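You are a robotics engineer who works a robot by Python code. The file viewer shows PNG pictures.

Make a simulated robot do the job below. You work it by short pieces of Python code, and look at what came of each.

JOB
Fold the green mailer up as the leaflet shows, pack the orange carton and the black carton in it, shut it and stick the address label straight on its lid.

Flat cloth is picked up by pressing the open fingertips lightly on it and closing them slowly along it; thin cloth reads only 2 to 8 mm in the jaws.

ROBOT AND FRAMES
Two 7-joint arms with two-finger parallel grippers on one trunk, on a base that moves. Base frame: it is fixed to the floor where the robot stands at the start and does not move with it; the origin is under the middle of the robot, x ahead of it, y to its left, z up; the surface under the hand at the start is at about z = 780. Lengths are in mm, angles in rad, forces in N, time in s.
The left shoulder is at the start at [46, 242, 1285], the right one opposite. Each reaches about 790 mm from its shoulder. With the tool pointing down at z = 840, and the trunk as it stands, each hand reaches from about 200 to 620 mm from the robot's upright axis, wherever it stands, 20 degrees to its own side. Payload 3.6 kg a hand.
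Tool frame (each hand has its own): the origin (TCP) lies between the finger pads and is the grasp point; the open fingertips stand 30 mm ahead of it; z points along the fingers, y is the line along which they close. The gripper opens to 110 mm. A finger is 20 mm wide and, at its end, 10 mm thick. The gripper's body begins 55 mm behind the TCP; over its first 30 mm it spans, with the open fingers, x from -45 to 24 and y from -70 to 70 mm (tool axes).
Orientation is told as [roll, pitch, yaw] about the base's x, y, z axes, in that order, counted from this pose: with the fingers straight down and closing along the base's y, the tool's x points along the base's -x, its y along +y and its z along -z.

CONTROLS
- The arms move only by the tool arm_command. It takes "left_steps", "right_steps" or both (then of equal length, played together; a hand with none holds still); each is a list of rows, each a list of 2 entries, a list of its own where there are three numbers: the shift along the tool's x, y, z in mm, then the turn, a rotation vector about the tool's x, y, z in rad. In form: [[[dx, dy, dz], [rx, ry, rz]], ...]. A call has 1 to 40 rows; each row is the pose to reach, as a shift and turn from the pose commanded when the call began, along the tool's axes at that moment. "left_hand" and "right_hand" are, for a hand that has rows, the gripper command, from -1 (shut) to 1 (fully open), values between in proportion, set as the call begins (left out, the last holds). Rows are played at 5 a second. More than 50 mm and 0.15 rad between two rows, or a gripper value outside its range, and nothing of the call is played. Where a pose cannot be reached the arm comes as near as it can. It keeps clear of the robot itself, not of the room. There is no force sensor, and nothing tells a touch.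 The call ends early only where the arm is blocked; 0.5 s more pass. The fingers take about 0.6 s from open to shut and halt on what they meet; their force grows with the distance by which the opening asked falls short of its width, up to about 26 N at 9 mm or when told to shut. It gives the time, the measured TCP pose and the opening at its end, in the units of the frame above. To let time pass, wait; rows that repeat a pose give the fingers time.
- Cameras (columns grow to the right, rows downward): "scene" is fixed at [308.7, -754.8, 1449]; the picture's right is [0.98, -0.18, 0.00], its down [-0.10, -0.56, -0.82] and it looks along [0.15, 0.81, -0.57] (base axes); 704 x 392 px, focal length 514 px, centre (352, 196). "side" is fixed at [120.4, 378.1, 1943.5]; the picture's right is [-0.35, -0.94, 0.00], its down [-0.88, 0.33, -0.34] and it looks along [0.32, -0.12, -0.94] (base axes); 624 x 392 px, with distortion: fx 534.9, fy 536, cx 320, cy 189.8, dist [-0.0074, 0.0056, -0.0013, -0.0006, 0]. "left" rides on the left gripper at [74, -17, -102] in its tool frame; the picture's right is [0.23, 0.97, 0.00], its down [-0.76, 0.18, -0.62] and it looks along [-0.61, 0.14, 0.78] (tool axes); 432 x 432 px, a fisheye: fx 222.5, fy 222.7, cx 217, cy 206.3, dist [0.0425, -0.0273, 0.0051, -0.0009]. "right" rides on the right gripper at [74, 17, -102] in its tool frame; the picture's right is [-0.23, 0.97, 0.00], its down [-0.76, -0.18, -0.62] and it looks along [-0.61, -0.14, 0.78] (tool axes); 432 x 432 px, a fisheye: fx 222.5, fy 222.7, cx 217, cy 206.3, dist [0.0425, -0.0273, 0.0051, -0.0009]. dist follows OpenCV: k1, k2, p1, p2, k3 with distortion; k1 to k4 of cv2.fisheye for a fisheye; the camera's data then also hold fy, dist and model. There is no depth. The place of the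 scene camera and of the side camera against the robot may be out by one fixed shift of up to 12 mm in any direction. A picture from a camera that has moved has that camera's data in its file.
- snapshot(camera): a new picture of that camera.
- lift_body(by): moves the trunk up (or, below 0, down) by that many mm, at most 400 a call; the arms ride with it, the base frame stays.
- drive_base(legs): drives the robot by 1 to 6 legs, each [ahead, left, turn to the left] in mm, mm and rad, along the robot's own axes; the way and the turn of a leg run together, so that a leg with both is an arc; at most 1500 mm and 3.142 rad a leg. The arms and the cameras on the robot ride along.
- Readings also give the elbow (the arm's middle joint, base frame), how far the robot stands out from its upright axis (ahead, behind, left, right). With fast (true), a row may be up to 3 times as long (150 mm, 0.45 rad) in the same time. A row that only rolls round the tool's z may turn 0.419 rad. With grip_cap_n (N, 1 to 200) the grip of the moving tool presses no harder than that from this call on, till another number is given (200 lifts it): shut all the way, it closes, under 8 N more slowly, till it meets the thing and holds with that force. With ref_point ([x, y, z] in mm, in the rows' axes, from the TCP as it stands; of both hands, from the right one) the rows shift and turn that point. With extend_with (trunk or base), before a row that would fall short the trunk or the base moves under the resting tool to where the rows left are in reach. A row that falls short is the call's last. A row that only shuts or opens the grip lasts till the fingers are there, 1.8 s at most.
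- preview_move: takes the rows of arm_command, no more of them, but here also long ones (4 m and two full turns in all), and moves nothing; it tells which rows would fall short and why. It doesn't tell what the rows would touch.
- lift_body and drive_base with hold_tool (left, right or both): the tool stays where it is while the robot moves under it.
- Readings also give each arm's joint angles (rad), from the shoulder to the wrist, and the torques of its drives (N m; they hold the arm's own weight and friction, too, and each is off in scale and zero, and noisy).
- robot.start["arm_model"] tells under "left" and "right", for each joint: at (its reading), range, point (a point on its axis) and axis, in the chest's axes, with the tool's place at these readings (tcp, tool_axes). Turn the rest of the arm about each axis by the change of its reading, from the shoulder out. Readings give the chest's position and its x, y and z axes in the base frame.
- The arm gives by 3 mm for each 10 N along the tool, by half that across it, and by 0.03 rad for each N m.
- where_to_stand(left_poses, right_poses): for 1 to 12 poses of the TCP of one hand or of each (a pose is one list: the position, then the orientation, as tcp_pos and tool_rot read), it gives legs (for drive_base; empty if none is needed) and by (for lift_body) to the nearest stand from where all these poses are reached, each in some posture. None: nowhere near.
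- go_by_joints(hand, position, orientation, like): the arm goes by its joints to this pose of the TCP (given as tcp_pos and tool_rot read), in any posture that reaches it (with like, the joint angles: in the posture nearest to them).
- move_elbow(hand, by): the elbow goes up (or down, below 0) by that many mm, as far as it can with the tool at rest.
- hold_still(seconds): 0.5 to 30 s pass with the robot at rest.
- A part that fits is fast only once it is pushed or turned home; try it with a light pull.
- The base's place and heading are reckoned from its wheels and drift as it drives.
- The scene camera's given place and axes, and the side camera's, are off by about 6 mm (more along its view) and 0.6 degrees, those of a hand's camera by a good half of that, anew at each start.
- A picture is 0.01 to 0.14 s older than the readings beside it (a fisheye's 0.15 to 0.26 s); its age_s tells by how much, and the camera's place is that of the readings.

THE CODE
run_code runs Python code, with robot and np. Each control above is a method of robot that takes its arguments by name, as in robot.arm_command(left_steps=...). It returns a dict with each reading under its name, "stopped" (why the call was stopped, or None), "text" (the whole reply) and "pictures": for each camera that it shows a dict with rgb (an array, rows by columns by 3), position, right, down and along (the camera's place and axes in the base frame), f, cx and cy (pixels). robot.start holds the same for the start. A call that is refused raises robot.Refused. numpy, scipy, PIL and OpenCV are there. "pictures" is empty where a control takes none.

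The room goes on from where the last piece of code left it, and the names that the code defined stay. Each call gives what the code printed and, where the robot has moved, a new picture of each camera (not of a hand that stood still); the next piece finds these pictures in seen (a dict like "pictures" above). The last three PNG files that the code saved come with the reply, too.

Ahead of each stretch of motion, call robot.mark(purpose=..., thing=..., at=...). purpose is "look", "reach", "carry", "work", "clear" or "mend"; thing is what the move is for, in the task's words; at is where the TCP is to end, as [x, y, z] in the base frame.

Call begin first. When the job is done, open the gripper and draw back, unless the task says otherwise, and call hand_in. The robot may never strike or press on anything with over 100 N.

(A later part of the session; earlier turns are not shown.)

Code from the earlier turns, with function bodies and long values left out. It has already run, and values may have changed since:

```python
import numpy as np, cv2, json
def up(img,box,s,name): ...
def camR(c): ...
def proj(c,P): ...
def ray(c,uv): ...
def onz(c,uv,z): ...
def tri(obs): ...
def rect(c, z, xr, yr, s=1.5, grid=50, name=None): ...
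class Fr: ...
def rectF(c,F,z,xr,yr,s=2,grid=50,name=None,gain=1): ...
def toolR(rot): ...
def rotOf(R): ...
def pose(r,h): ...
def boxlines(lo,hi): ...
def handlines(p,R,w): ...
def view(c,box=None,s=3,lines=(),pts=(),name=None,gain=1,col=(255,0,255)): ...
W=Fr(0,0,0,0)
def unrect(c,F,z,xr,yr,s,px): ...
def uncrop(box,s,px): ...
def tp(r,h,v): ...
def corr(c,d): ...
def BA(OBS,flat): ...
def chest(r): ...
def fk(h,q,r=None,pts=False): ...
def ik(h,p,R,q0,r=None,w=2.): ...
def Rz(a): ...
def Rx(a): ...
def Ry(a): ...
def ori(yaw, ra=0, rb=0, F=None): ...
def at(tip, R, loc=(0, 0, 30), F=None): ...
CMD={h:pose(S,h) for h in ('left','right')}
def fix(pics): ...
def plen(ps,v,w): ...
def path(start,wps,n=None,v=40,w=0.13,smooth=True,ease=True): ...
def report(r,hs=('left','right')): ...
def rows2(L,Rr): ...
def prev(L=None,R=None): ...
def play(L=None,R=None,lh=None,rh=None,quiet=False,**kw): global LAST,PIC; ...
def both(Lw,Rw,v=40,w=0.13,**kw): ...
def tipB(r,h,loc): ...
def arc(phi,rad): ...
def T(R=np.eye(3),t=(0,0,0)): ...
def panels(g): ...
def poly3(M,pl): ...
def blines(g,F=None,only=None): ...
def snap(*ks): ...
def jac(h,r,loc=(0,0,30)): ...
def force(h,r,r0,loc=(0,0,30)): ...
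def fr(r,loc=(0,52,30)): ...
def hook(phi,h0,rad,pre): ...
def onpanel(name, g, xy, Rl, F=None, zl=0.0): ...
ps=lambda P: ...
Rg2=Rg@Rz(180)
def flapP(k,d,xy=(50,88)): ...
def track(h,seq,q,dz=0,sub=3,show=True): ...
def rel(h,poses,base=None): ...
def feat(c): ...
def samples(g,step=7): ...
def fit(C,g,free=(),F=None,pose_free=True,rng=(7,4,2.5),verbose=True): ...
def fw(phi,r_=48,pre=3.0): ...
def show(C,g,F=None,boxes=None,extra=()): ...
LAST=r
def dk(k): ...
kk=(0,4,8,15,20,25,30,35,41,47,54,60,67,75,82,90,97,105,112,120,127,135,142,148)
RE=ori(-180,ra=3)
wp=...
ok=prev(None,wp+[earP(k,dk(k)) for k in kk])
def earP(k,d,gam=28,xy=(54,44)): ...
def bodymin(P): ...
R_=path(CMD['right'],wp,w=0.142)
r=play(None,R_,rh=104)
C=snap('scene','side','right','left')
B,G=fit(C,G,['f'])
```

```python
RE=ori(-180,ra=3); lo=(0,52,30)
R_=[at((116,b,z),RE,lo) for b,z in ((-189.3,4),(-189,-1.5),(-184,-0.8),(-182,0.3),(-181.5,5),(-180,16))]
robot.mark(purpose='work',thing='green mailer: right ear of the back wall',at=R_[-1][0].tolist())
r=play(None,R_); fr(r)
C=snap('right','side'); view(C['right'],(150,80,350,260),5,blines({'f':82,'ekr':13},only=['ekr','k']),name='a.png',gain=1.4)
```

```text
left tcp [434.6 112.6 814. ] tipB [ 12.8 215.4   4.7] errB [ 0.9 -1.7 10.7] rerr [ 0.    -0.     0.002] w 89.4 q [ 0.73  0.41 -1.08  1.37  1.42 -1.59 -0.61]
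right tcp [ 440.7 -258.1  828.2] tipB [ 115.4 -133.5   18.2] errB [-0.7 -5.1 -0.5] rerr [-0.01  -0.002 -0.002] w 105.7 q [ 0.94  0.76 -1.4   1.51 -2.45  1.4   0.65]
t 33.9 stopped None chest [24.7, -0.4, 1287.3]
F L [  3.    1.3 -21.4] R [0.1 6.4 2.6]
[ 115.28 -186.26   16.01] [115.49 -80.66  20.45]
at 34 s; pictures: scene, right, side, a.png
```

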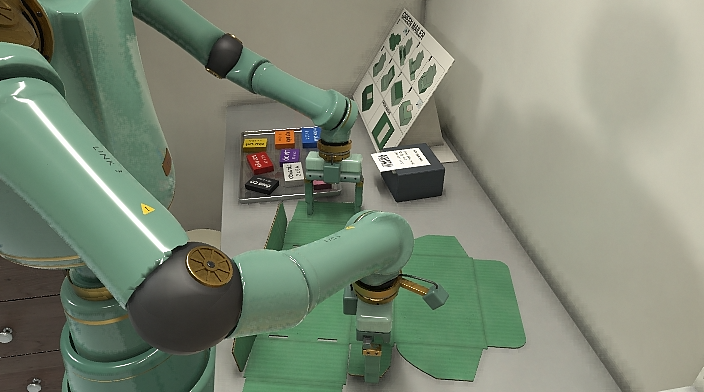

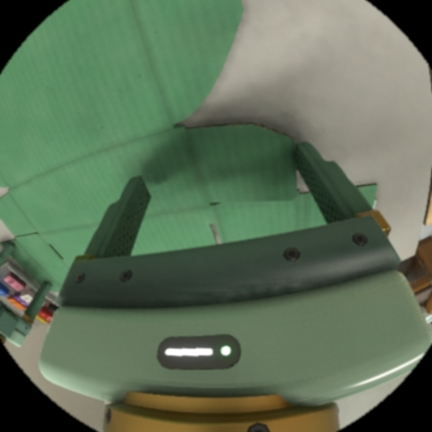

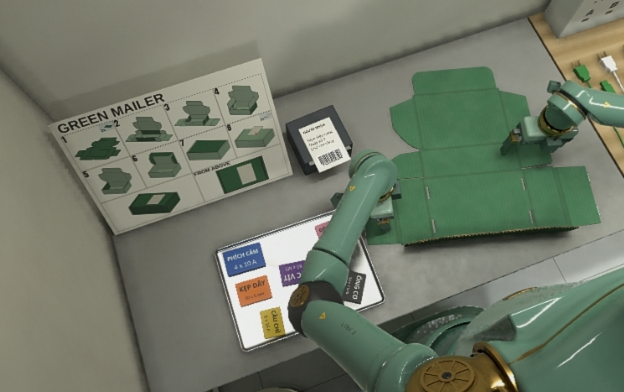

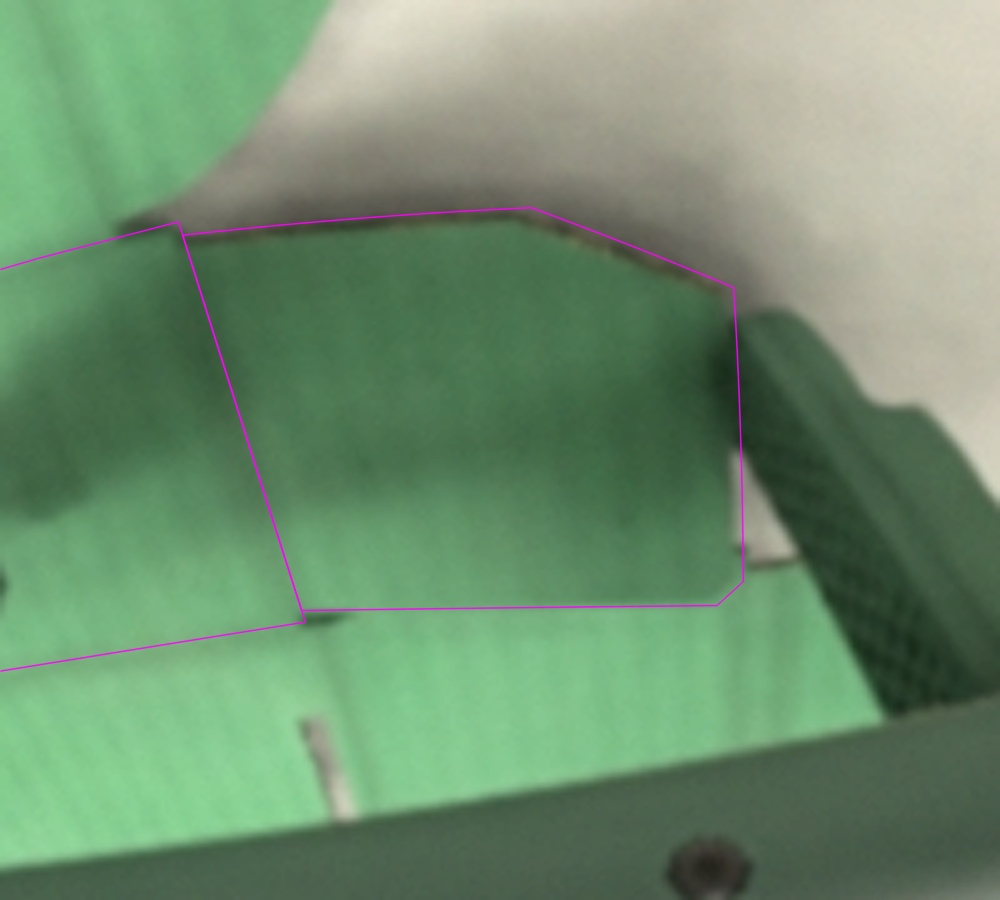

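```python
def earP(k,d,gam=25,xy=(54,44)): return onpanel('ekr',{'k':k,'ekr':d},xy,Rg2@Ry(-gam))
R_=[at((116,*hook(f,-116.8,71,p)),RE,lo) for f,p in ((24,5.5),(35,5),(47,4.5),(58,4))]
R_+=[at((115,-143,56),ori(-180,ra=3,rb=5),lo),at((113,-137,46),ori(-180,ra=3,rb=11),lo),at((110,-134,35),ori(-180,ra=4,rb=18),lo)]
play(None,R_)
R_=path(CMD['right'],[earP(0,84)],n=3,ease=False); R_+=[R_[-1]]
robot.mark(purpose='reach',thing='green mailer: right ear of the back wall',at=R_[-1][0].tolist())
r=play(None,R_,rh=0); fr(r,(0,0,0))
C=snap('scene','side','right','left'); show(C,{'f':82,'ekr':84})
```

```text
!! time_s: 35.9
left_tcp_pos: [436.8, 114.3, 813.2]
left_tool_rot: [-0.001, -0.203, -1.852]
left_width: 89.9
left_joint angles: [0.733, 0.41, -1.086, 1.375, 1.422, -1.595, -0.6]
left_joint torques: [11.66, -0.41, 3.67, 2.82, -0.3, 0.62, -0.06]
left_elbow: [239.2, 341.4, 1061.0]
right_tcp_pos: [461.9, -225.6, 869.2]
right_tool_rot: [0.035, -0.218, 2.838]
right_width: 109.3
right_joint angles: [1.117, 0.6, -1.471, 1.307, -2.29, 1.695, 0.49]
right_joint torques: [11.69, 1.61, 6.11, 4.47, -0.09, 0.18, 0.14]
right_elbow: [282.4, -395.0, 1150.5]
right joints allow a turn about the tool's z of: [2.793, -3.665]
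trunk travel left (down, up): [-401.0, 362.0]
robot x, y, heading: [-0.8, 1.1, 0.002]
stands out: [575.0, 285.0, 420.0, 464.0]
chest position: [25.4, -0.2, 1287.0]
chest axes: [[0.9974, -0.0009, -0.0722], [0.001, 1.0, 0.0005], [0.0722, -0.0006, 0.9974]]
stopped in row 7 (right hand): the arm was blocked; the commanded pose is now the measured one
left tcp [436.8 114.3 813.2] tipB [ 14.4 217.8   3.8] errB [2.6 0.5 9.9] rerr [0.006 0.001 0.005] w 89.9 q [ 0.73  0.41 -1.09  1.38  1.42 -1.6  -0.6 ]
right tcp [ 461.9 -225.6  869.2] tipB [120.8 -98.6  59.9] errB [  7.  -13.6  22.3] rerr [-0.103 -0.094 -0.012] w 109.3 q [ 1.12  0.6  -1.47  1.31 -2.29  1.7   0.49]
t 35.9 stopped stopped in row 7 (right hand): the arm was blocked; the commanded pose is now the measured one chest [25.4, -0.2, 1287.0]
Traceback (most recent call last):
  File "code37", line 5, in <module>
    play(None,R_)
    ~~~~^^^^^^^^^
  File "code8", line 38, in play
    print('!!',r['text']); report(r); raise RuntimeError('stopped')
                                      ^^^^^^^^^^^^^^^^^^^^^^^^^^^^^
RuntimeError: stopped
at 36 s; pictures: scene, right, side
```

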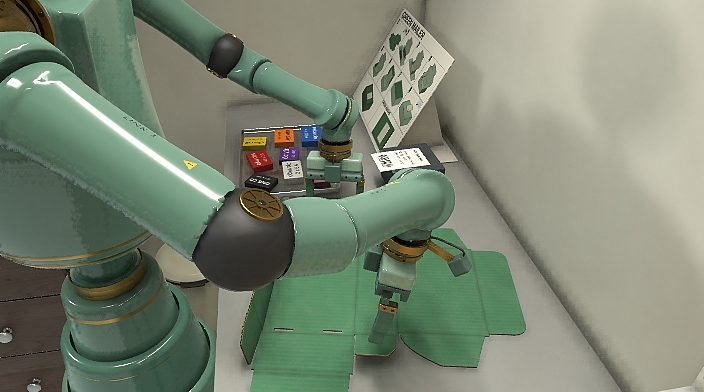

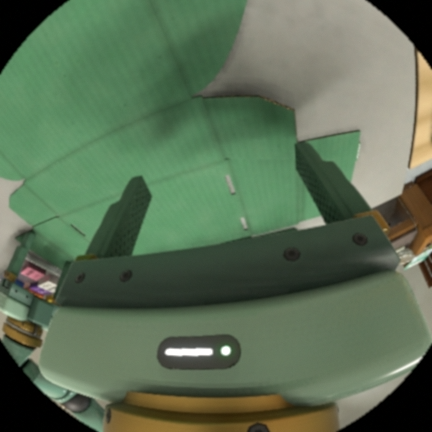

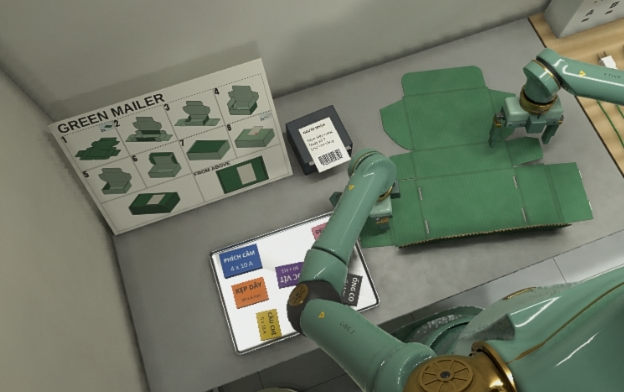

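```python
r=LAST; CMD['right']=pose(r,'right'); fr(r)
C=snap('scene','side','right','left')
Bg=Fr(*B.w([3,22,0])[:2],B.h+np.radians(1))
B,G=fit(C,{'f':82,'ekr':50},['f','ekr'],F=Bg,rng=(12,8,5,3)); show(C,G)
print(tipB(r,'right',(0,55,30)),tipB(r,'left',(10,45,30)),tipB(r,'left',(10,-45,30)))
rectF(C['side'],W,795,(200,500),(130,560),2.5,name='c.png')
```

```text
F L [ 2.9  0.1 -6.4] R [0.8 0.3 5.7]
[ 119.03 -153.2    61.8 ] [122.58 -44.02  58.06]
fit [371.4 -84.2] -13.04 shift [-0.  -6.8] {'f': np.float64(80.4), 'ekr': np.float64(25.7)} rms 0.98 {'f': 1, 'efr': 7, 'efl': 4, 'ekr': 16, 'il': 19, 'ir': 9, 'lid': 1, 'tuck': 27, 'dl': 19, 'dr': 12, 'ekl': 9, 'sr': 2}
[ 109.82 -172.75   61.81] [ 64.08 209.44   1.76] [-25.79 214.28   1.84]
at 36 s; pictures: a.png, b.png, c.png
```

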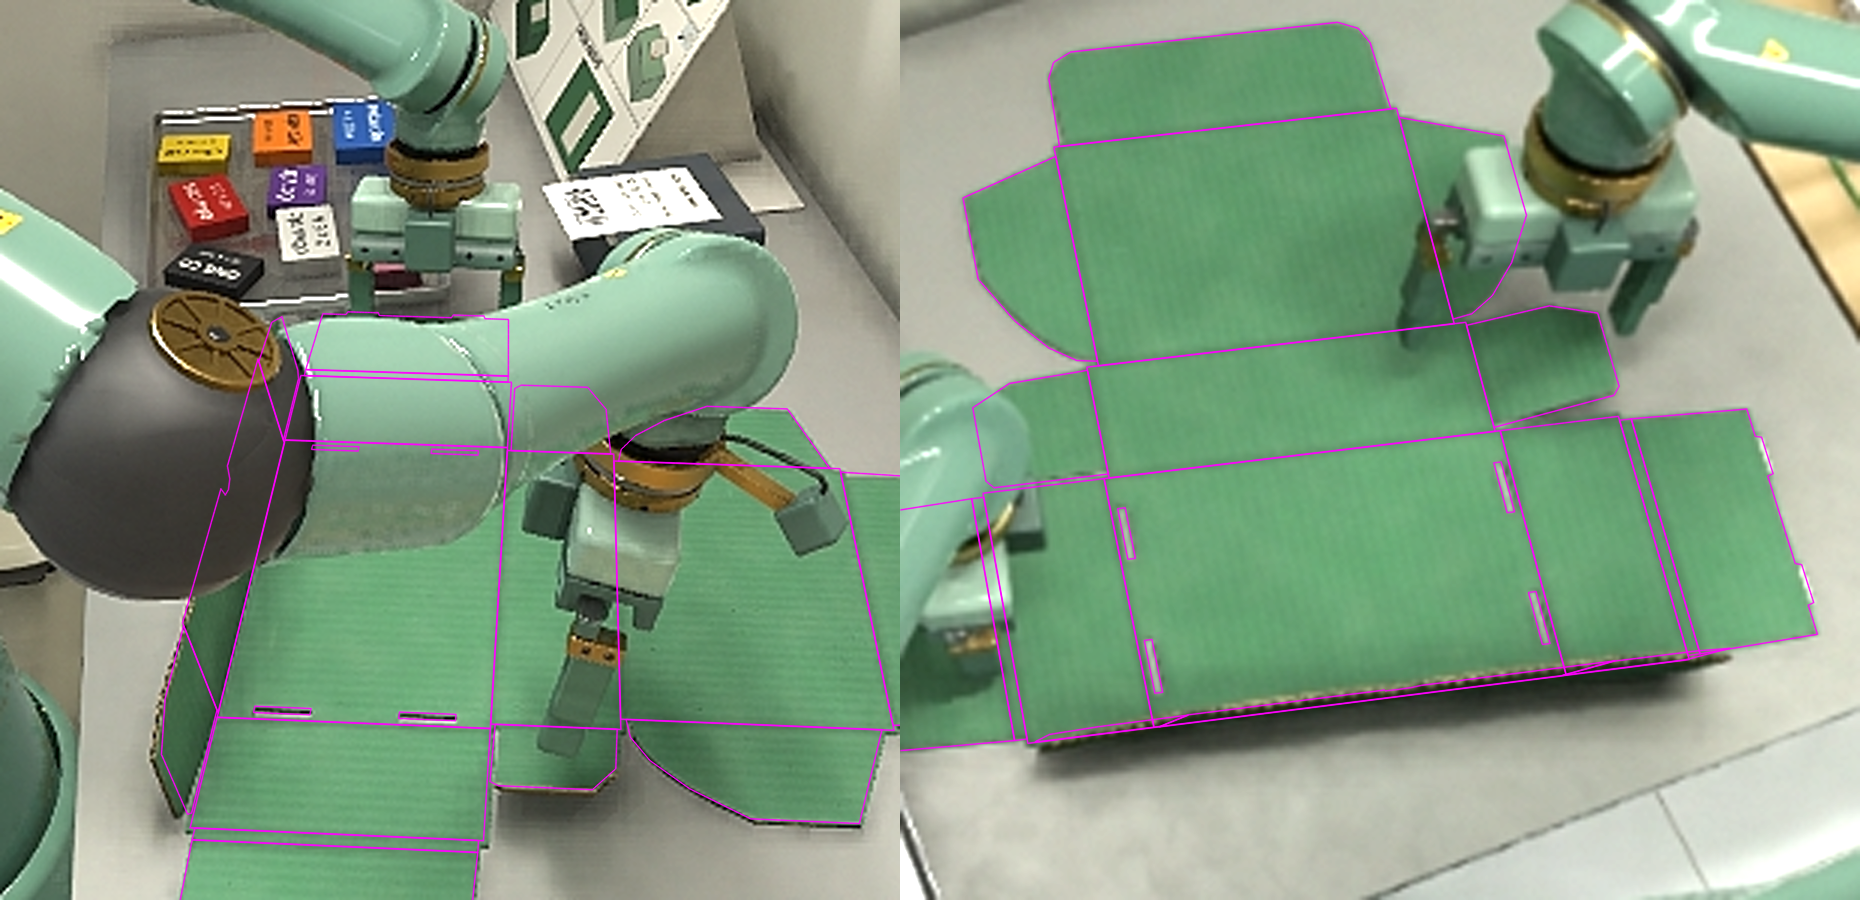

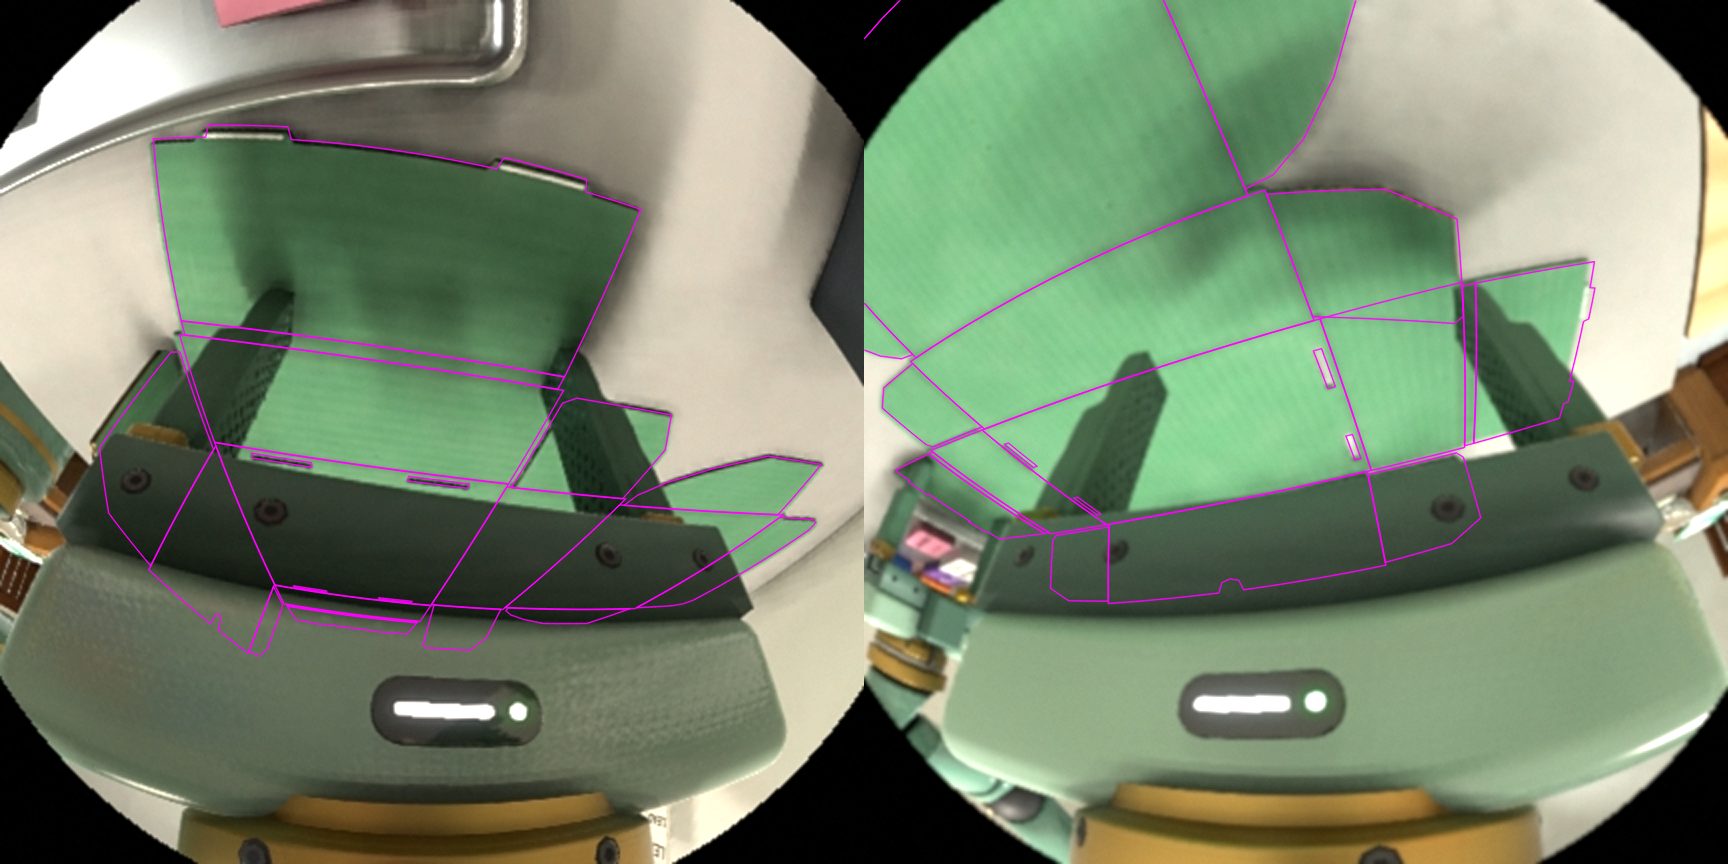

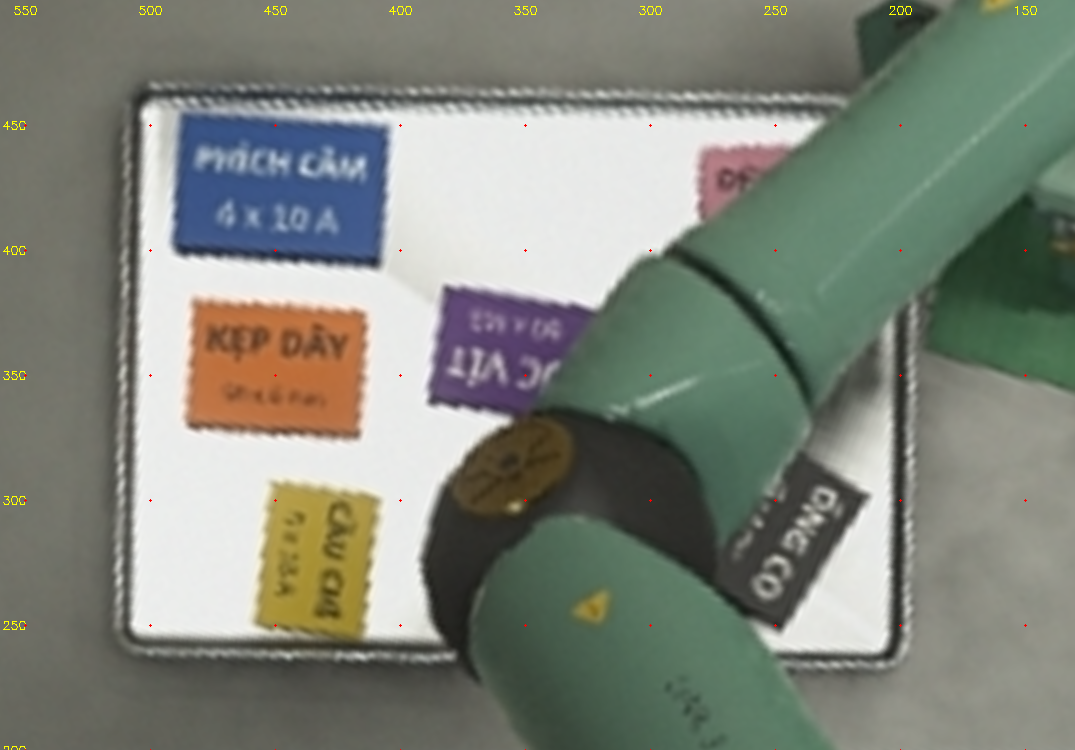

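```python
CMD['left']=pose(LAST,'left')
pl,Rl=CMD['left']
def earP(k,d,gam=25,x=56,y0=44):
    # TCP on the line through the pinch point (56,y0), drawn back along the tool by x-56
    p,R=onpanel('ekr',{'k':k,'ekr':d},(56,y0),Rg2@Ry(-gam)); return p-R[:,2]*(x-56),R
for x in (118,85,58):
    p,R=earP(0,45,x=x); print(x,[B.l(p+R@[xx,yy,30]).round(0) for xx in (-10,10) for yy in (30,40,-30)])
R_=path(CMD['right'],[earP(0,45,x=120)])
L=path(CMD['left'],[(pl+[0,0,-10],Rl)],n=3)
R_+=path(R_[-1],[earP(0,45,x=84)],n=2)
robot.mark(purpose='mend',thing='green mailer: right ear of the back wall',at=R_[-1][0].tolist())
if prev(L,R_):
    r=play(L,R_,rh=60); fr(r)
    C=snap('scene','side','right'); show(C,G,extra=handlines(*pose(r,'right'),60)[:24])
```

```text
118 [array([ 123., -199.,   44.]), array([ 123., -206.,   37.]), array([ 123., -156.,   86.]), array([ 141., -193.,   38.]), array([ 141., -200.,   31.]), array([ 141., -150.,   80.])]
85 [array([ 109., -178.,   23.]), array([ 109., -185.,   15.]), array([ 109., -135.,   65.]), array([ 127., -172.,   17.]), array([ 127., -179.,    9.]), array([ 127., -129.,   59.])]
58 [array([  98., -160.,    5.]), array([  98., -167.,   -2.]), array([  98., -118.,   48.]), array([ 116., -154.,   -1.]), array([ 116., -161.,   -8.]), array([ 116., -112.,   42.])]
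preview: every row is in reach
left tcp [438.2 113.4 814.1] tipB [ 20.2 201.5   4.7] errB [ 1.6 -0.6 10.9] rerr [ 0. -0. -0.] w 89.9 q [ 0.73  0.4  -1.08  1.36  1.42 -1.59 -0.61]
right tcp [ 458.3 -279.9  839.2] tipB [ 116.5 -151.5   40.1] errB [-1.5  1.  -0.1] rerr [ 0.013 -0.007 -0.007] w 60.1 q [ 0.94  0.55 -1.23  0.53 -1.61  1.81 -0.82]
t 39.1 stopped None chest [23.9, 0.8, 1286.9]
F L [  5.7  -1.9 -27.9] R [ 0.4 -3.7  7.5]
[ 116.45 -172.48   18.62] [ 116.47 -130.53   61.66]
at 39 s; pictures: scene, right, side, a.png, b.png
```

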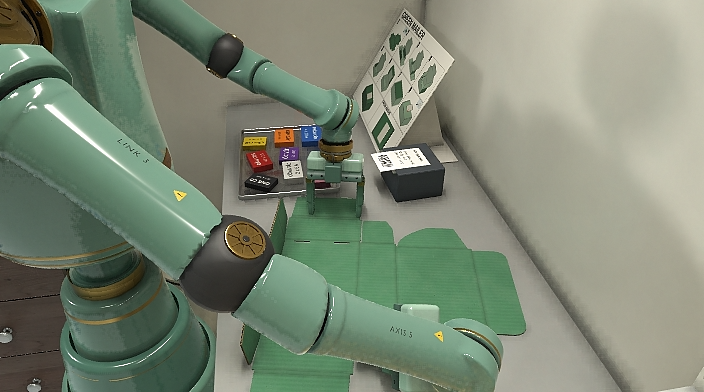

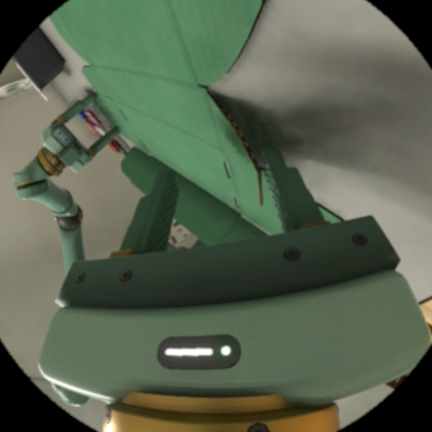

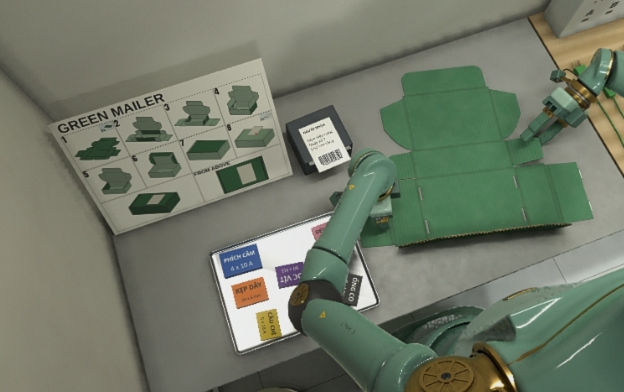

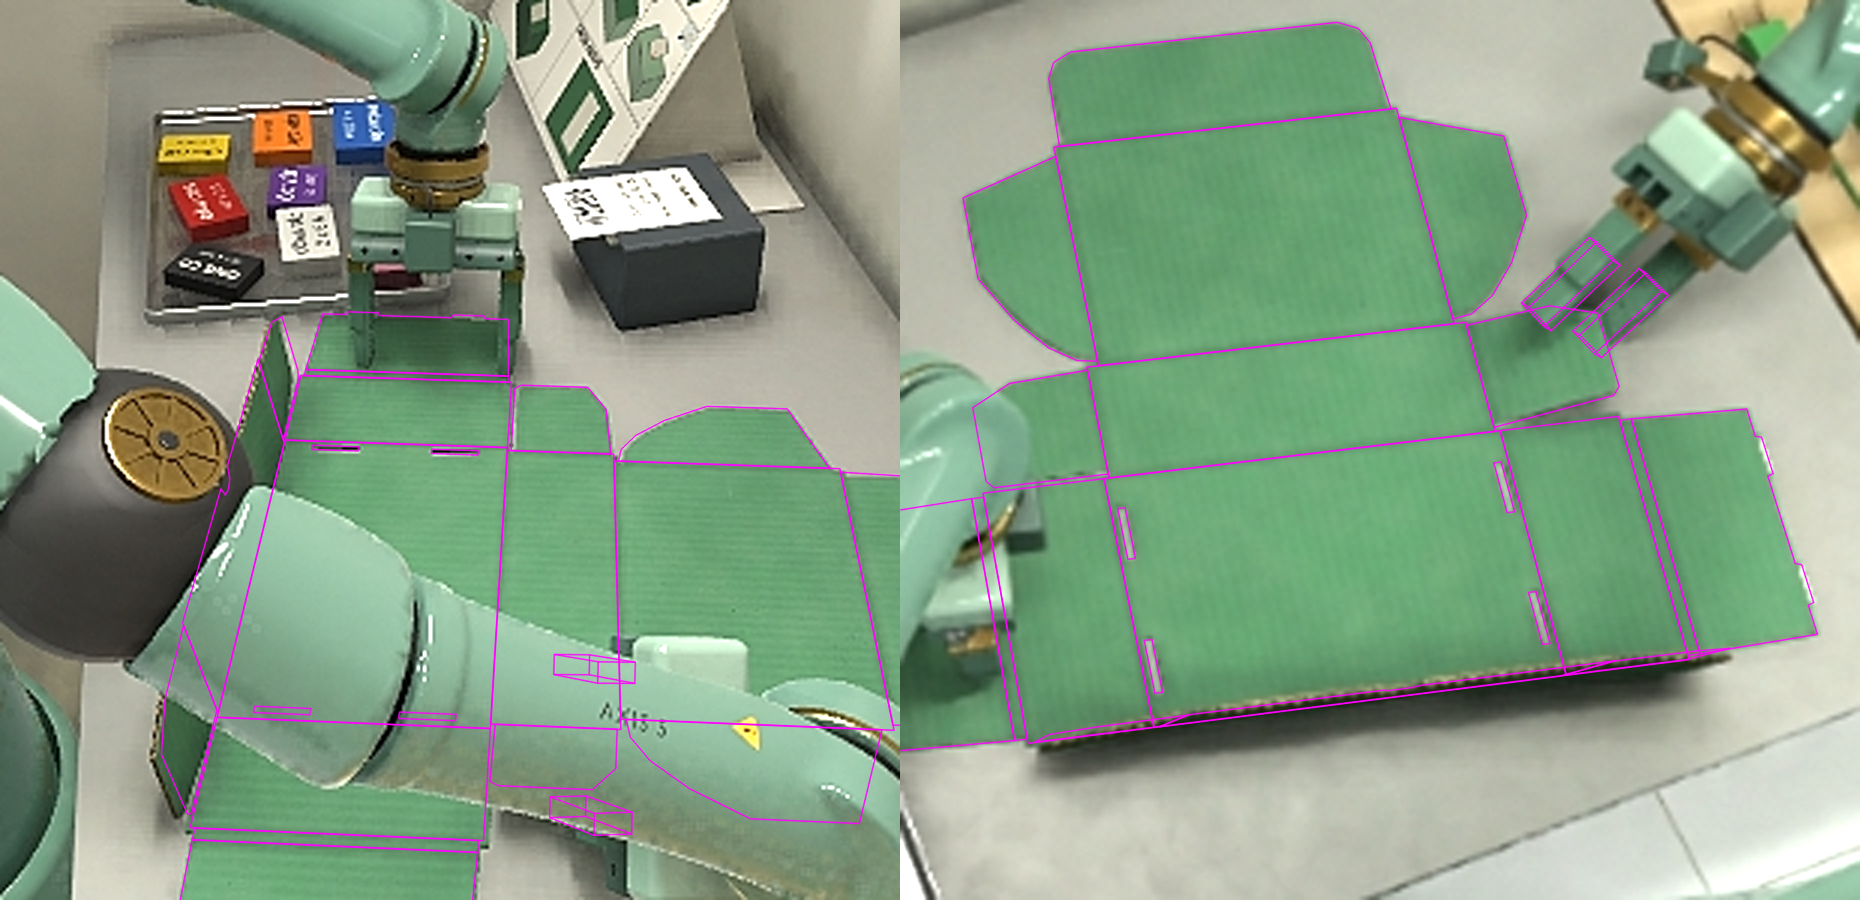

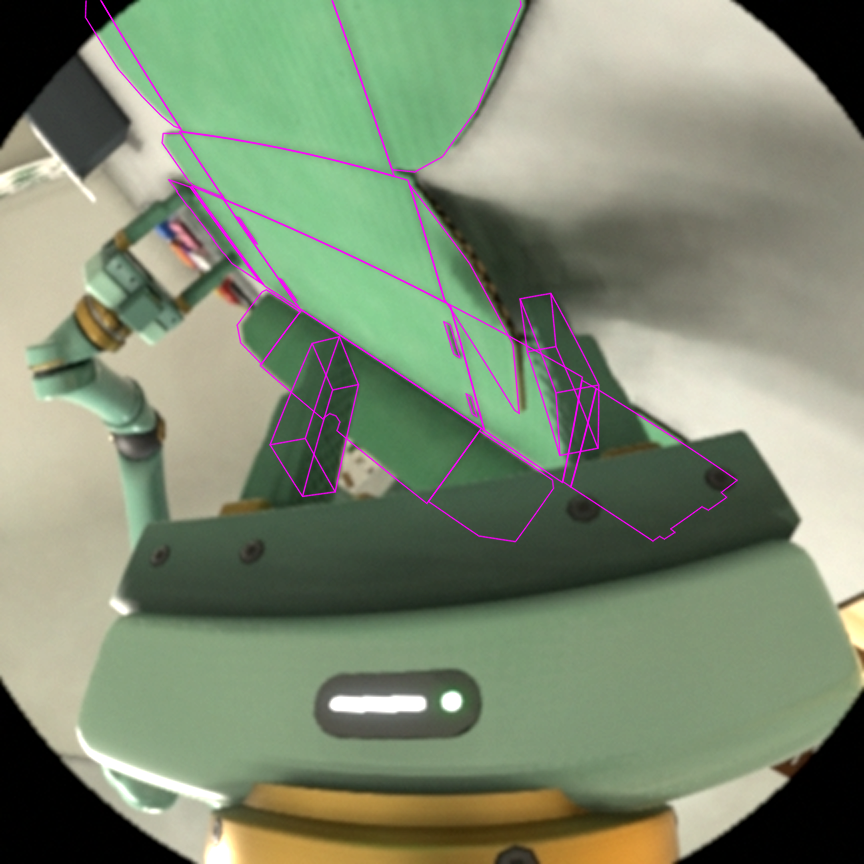

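```python
def dk(k): return float(np.interp(k,[0,35,60,90,120,146],[45,32,17,-3,-28,-50]))
kk=(3,8,15,22,29,36,43,50,57,64,71,78,85,92,98,104,110,116,122,128,134,139,143)
R1=[earP(0,45,x=80),earP(0,45,x=68),earP(0,45,x=56)]
if prev(None,R1+[earP(k,dk(k)) for k in kk]):
    robot.mark(purpose='reach',thing='green mailer: right ear of the back wall',at=R1[-1][0].tolist())
    play(None,R1,rh=16)
    r=play(None,[R1[-1]],rh=0)
    C=snap('scene','side','right'); B,G=fit(C,{'f':81,'ekr':45,'efr':-4,'efl':-4},['ekr']); show(C,G)
```

```text
preview: every row is in reach
left tcp [438.3 113.4 814.1] tipB [ 20.3 201.6   4.7] errB [ 1.7 -0.5 10.9] rerr [ 0.002 -0.    -0.   ] w 89.9 q [ 0.73  0.4  -1.08  1.36  1.42 -1.59 -0.61]
right tcp [ 451.1 -260.4  820.3] tipB [ 105.  -134.2   21.3] errB [-1.   0.4 -1.1] rerr [ 0.012 -0.003 -0.006] w 16.3 q [ 0.9   0.51 -1.21  0.54 -1.6   1.75 -0.79]
t 40.1 stopped None chest [23.9, 0.7, 1286.9]
left tcp [438.3 113.3 814.1] tipB [ 20.3 201.5   4.7] errB [ 1.7 -0.6 10.9] rerr [ 0.002 -0.    -0.   ] w 89.9 q [ 0.73  0.4  -1.08  1.36  1.42 -1.59 -0.61]
right tcp [ 450.5 -263.1  820.8] tipB [ 105.  -137.    21.7] errB [-1.  -2.4 -0.6] rerr [ 0.009 -0.006 -0.006] w 2.3 q [ 0.9   0.52 -1.21  0.55 -1.6   1.74 -0.78]
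t 40.5 stopped None chest [24.0, 0.4, 1286.9]
fit [372.2 -87.1] -13.01 shift [ 1.5 -2.7] {'ekr': np.float64(49.2)} rms 0.79 {'f': 18, 'efr': 3, 'efl': 17, 'ekl': 4, 'il': 11, 'lid': 1, 'tuck': 19, 'dl': 4, 'ekr': 1, 'sr': 6, 'ir': 9, 'dr': 4, 'k': 1}
at 40 s; pictures: scene, right, side, a.png, b.png
```

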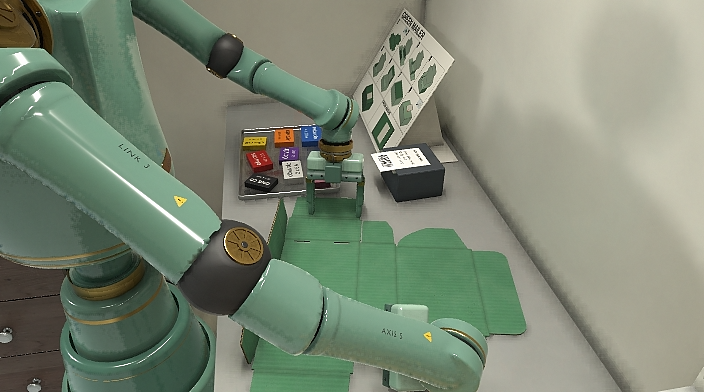

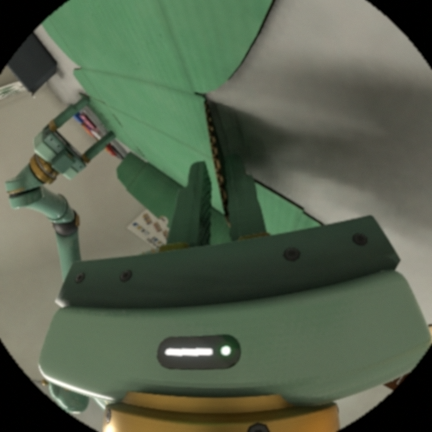

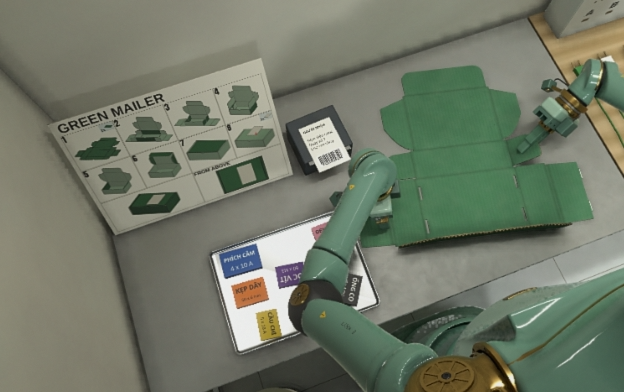

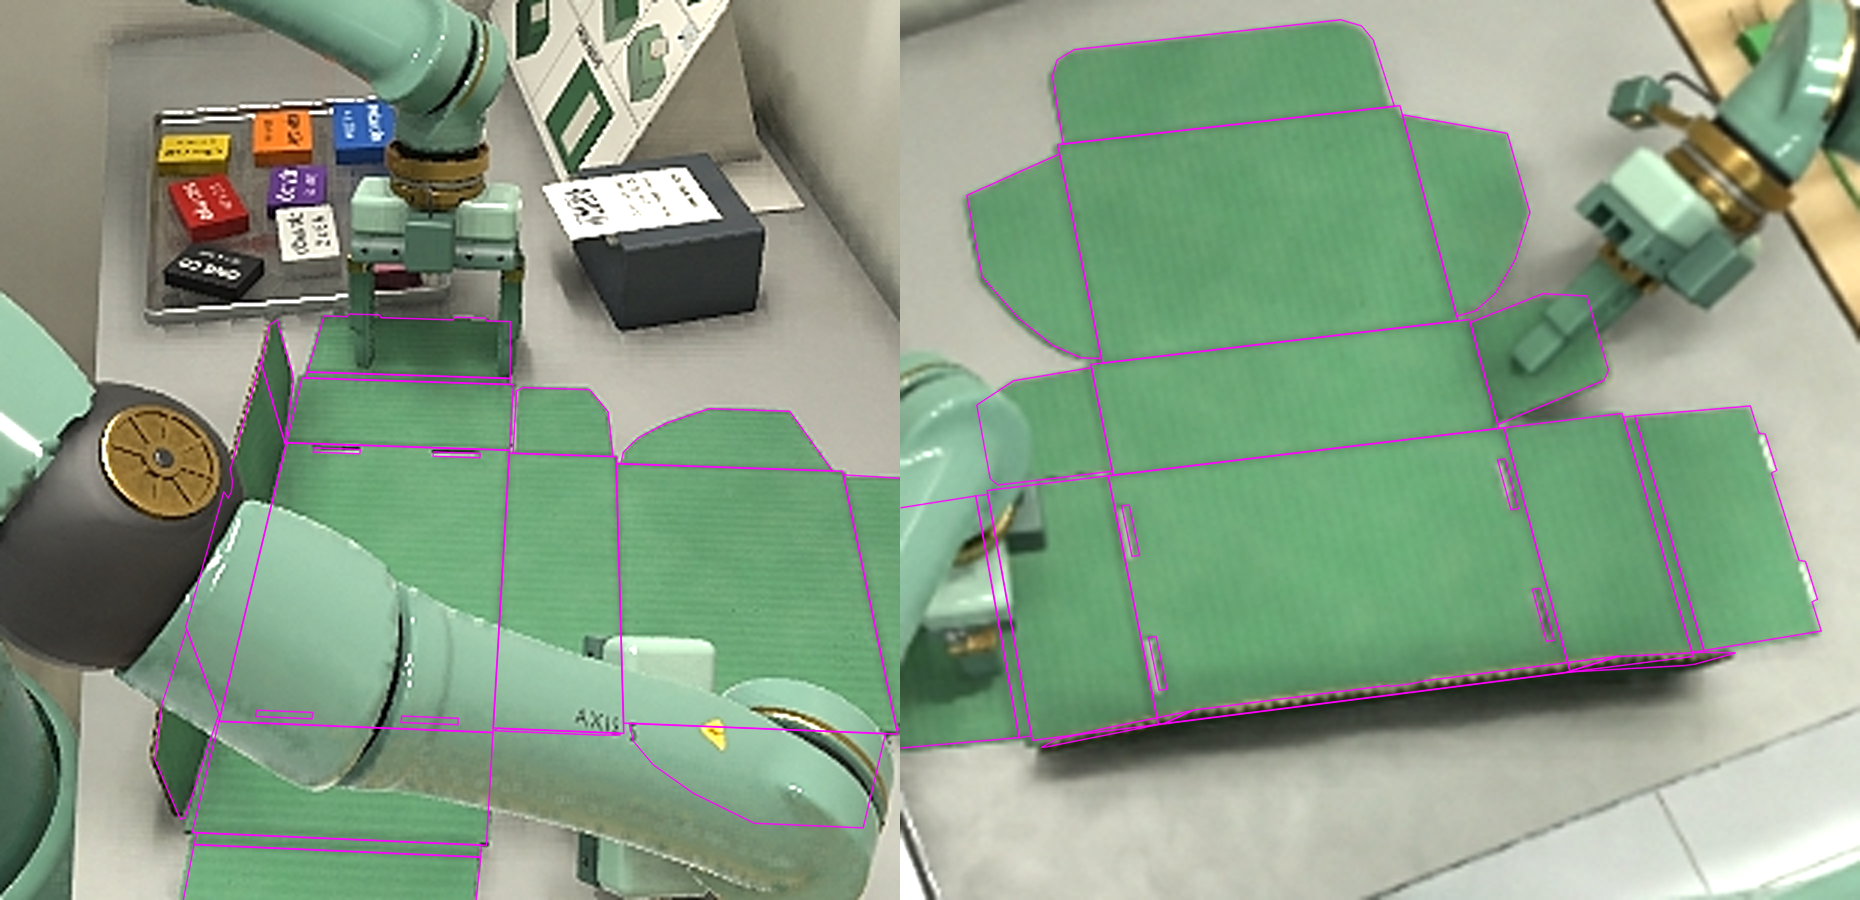

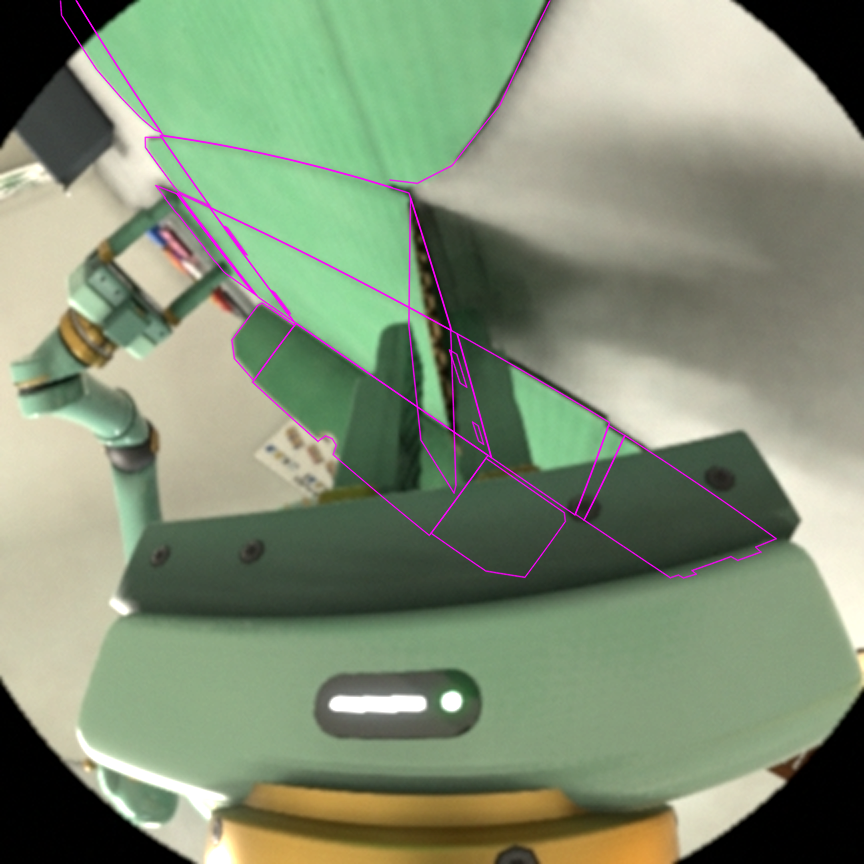

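```python
r=robot.snapshot(camera='right'); print(r.get('right_width'))
M=panels({'ekr':45})['ekr'][0]; pm,Rm=pose(LAST,'right')
gl=np.linalg.inv(M)@np.r_[B.l(pm),1]; print(gl)
def earP(k,d): return onpanel('ekr',{'k':k,'ekr':d},gl[:2],Rg2@Ry(-25))
R_=[earP(k,dk(k)) for k in kk[:19]]
robot.mark(purpose='work',thing='green mailer: back wall',at=earP(143,dk(143))[0].tolist())
r=play(None,R_)
C=snap('scene','side','right','left'); G={'f':81,'efr':-4,'efl':-4,'k':122,'ekr':dk(122),'lid':4}; show(C,G)
```

```text
None
[55.393 41.423 -0.239  1.   ]
left tcp [438.2 112.3 815.2] tipB [ 19.1 203.1   5.8] errB [ 1.8 -1.6 12. ] rerr [-0.001 -0.001 -0.005] w 89.9 q [ 0.74  0.4  -1.08  1.36  1.42 -1.59 -0.61]
right tcp [ 407.2 -261.8  830.8] tipB [  68.8 -138.3   33.4] errB [-2.4  0.3 -0.7] rerr [ 0.019  0.005 -0.004] w 2.3 q [ 0.47  0.81 -0.81  1.21 -1.48  1.31 -2.79]
t 44.7 stopped None chest [23.6, 0.9, 1286.9]
at 45 s; pictures: scene, right, side, a.png, b.png
```

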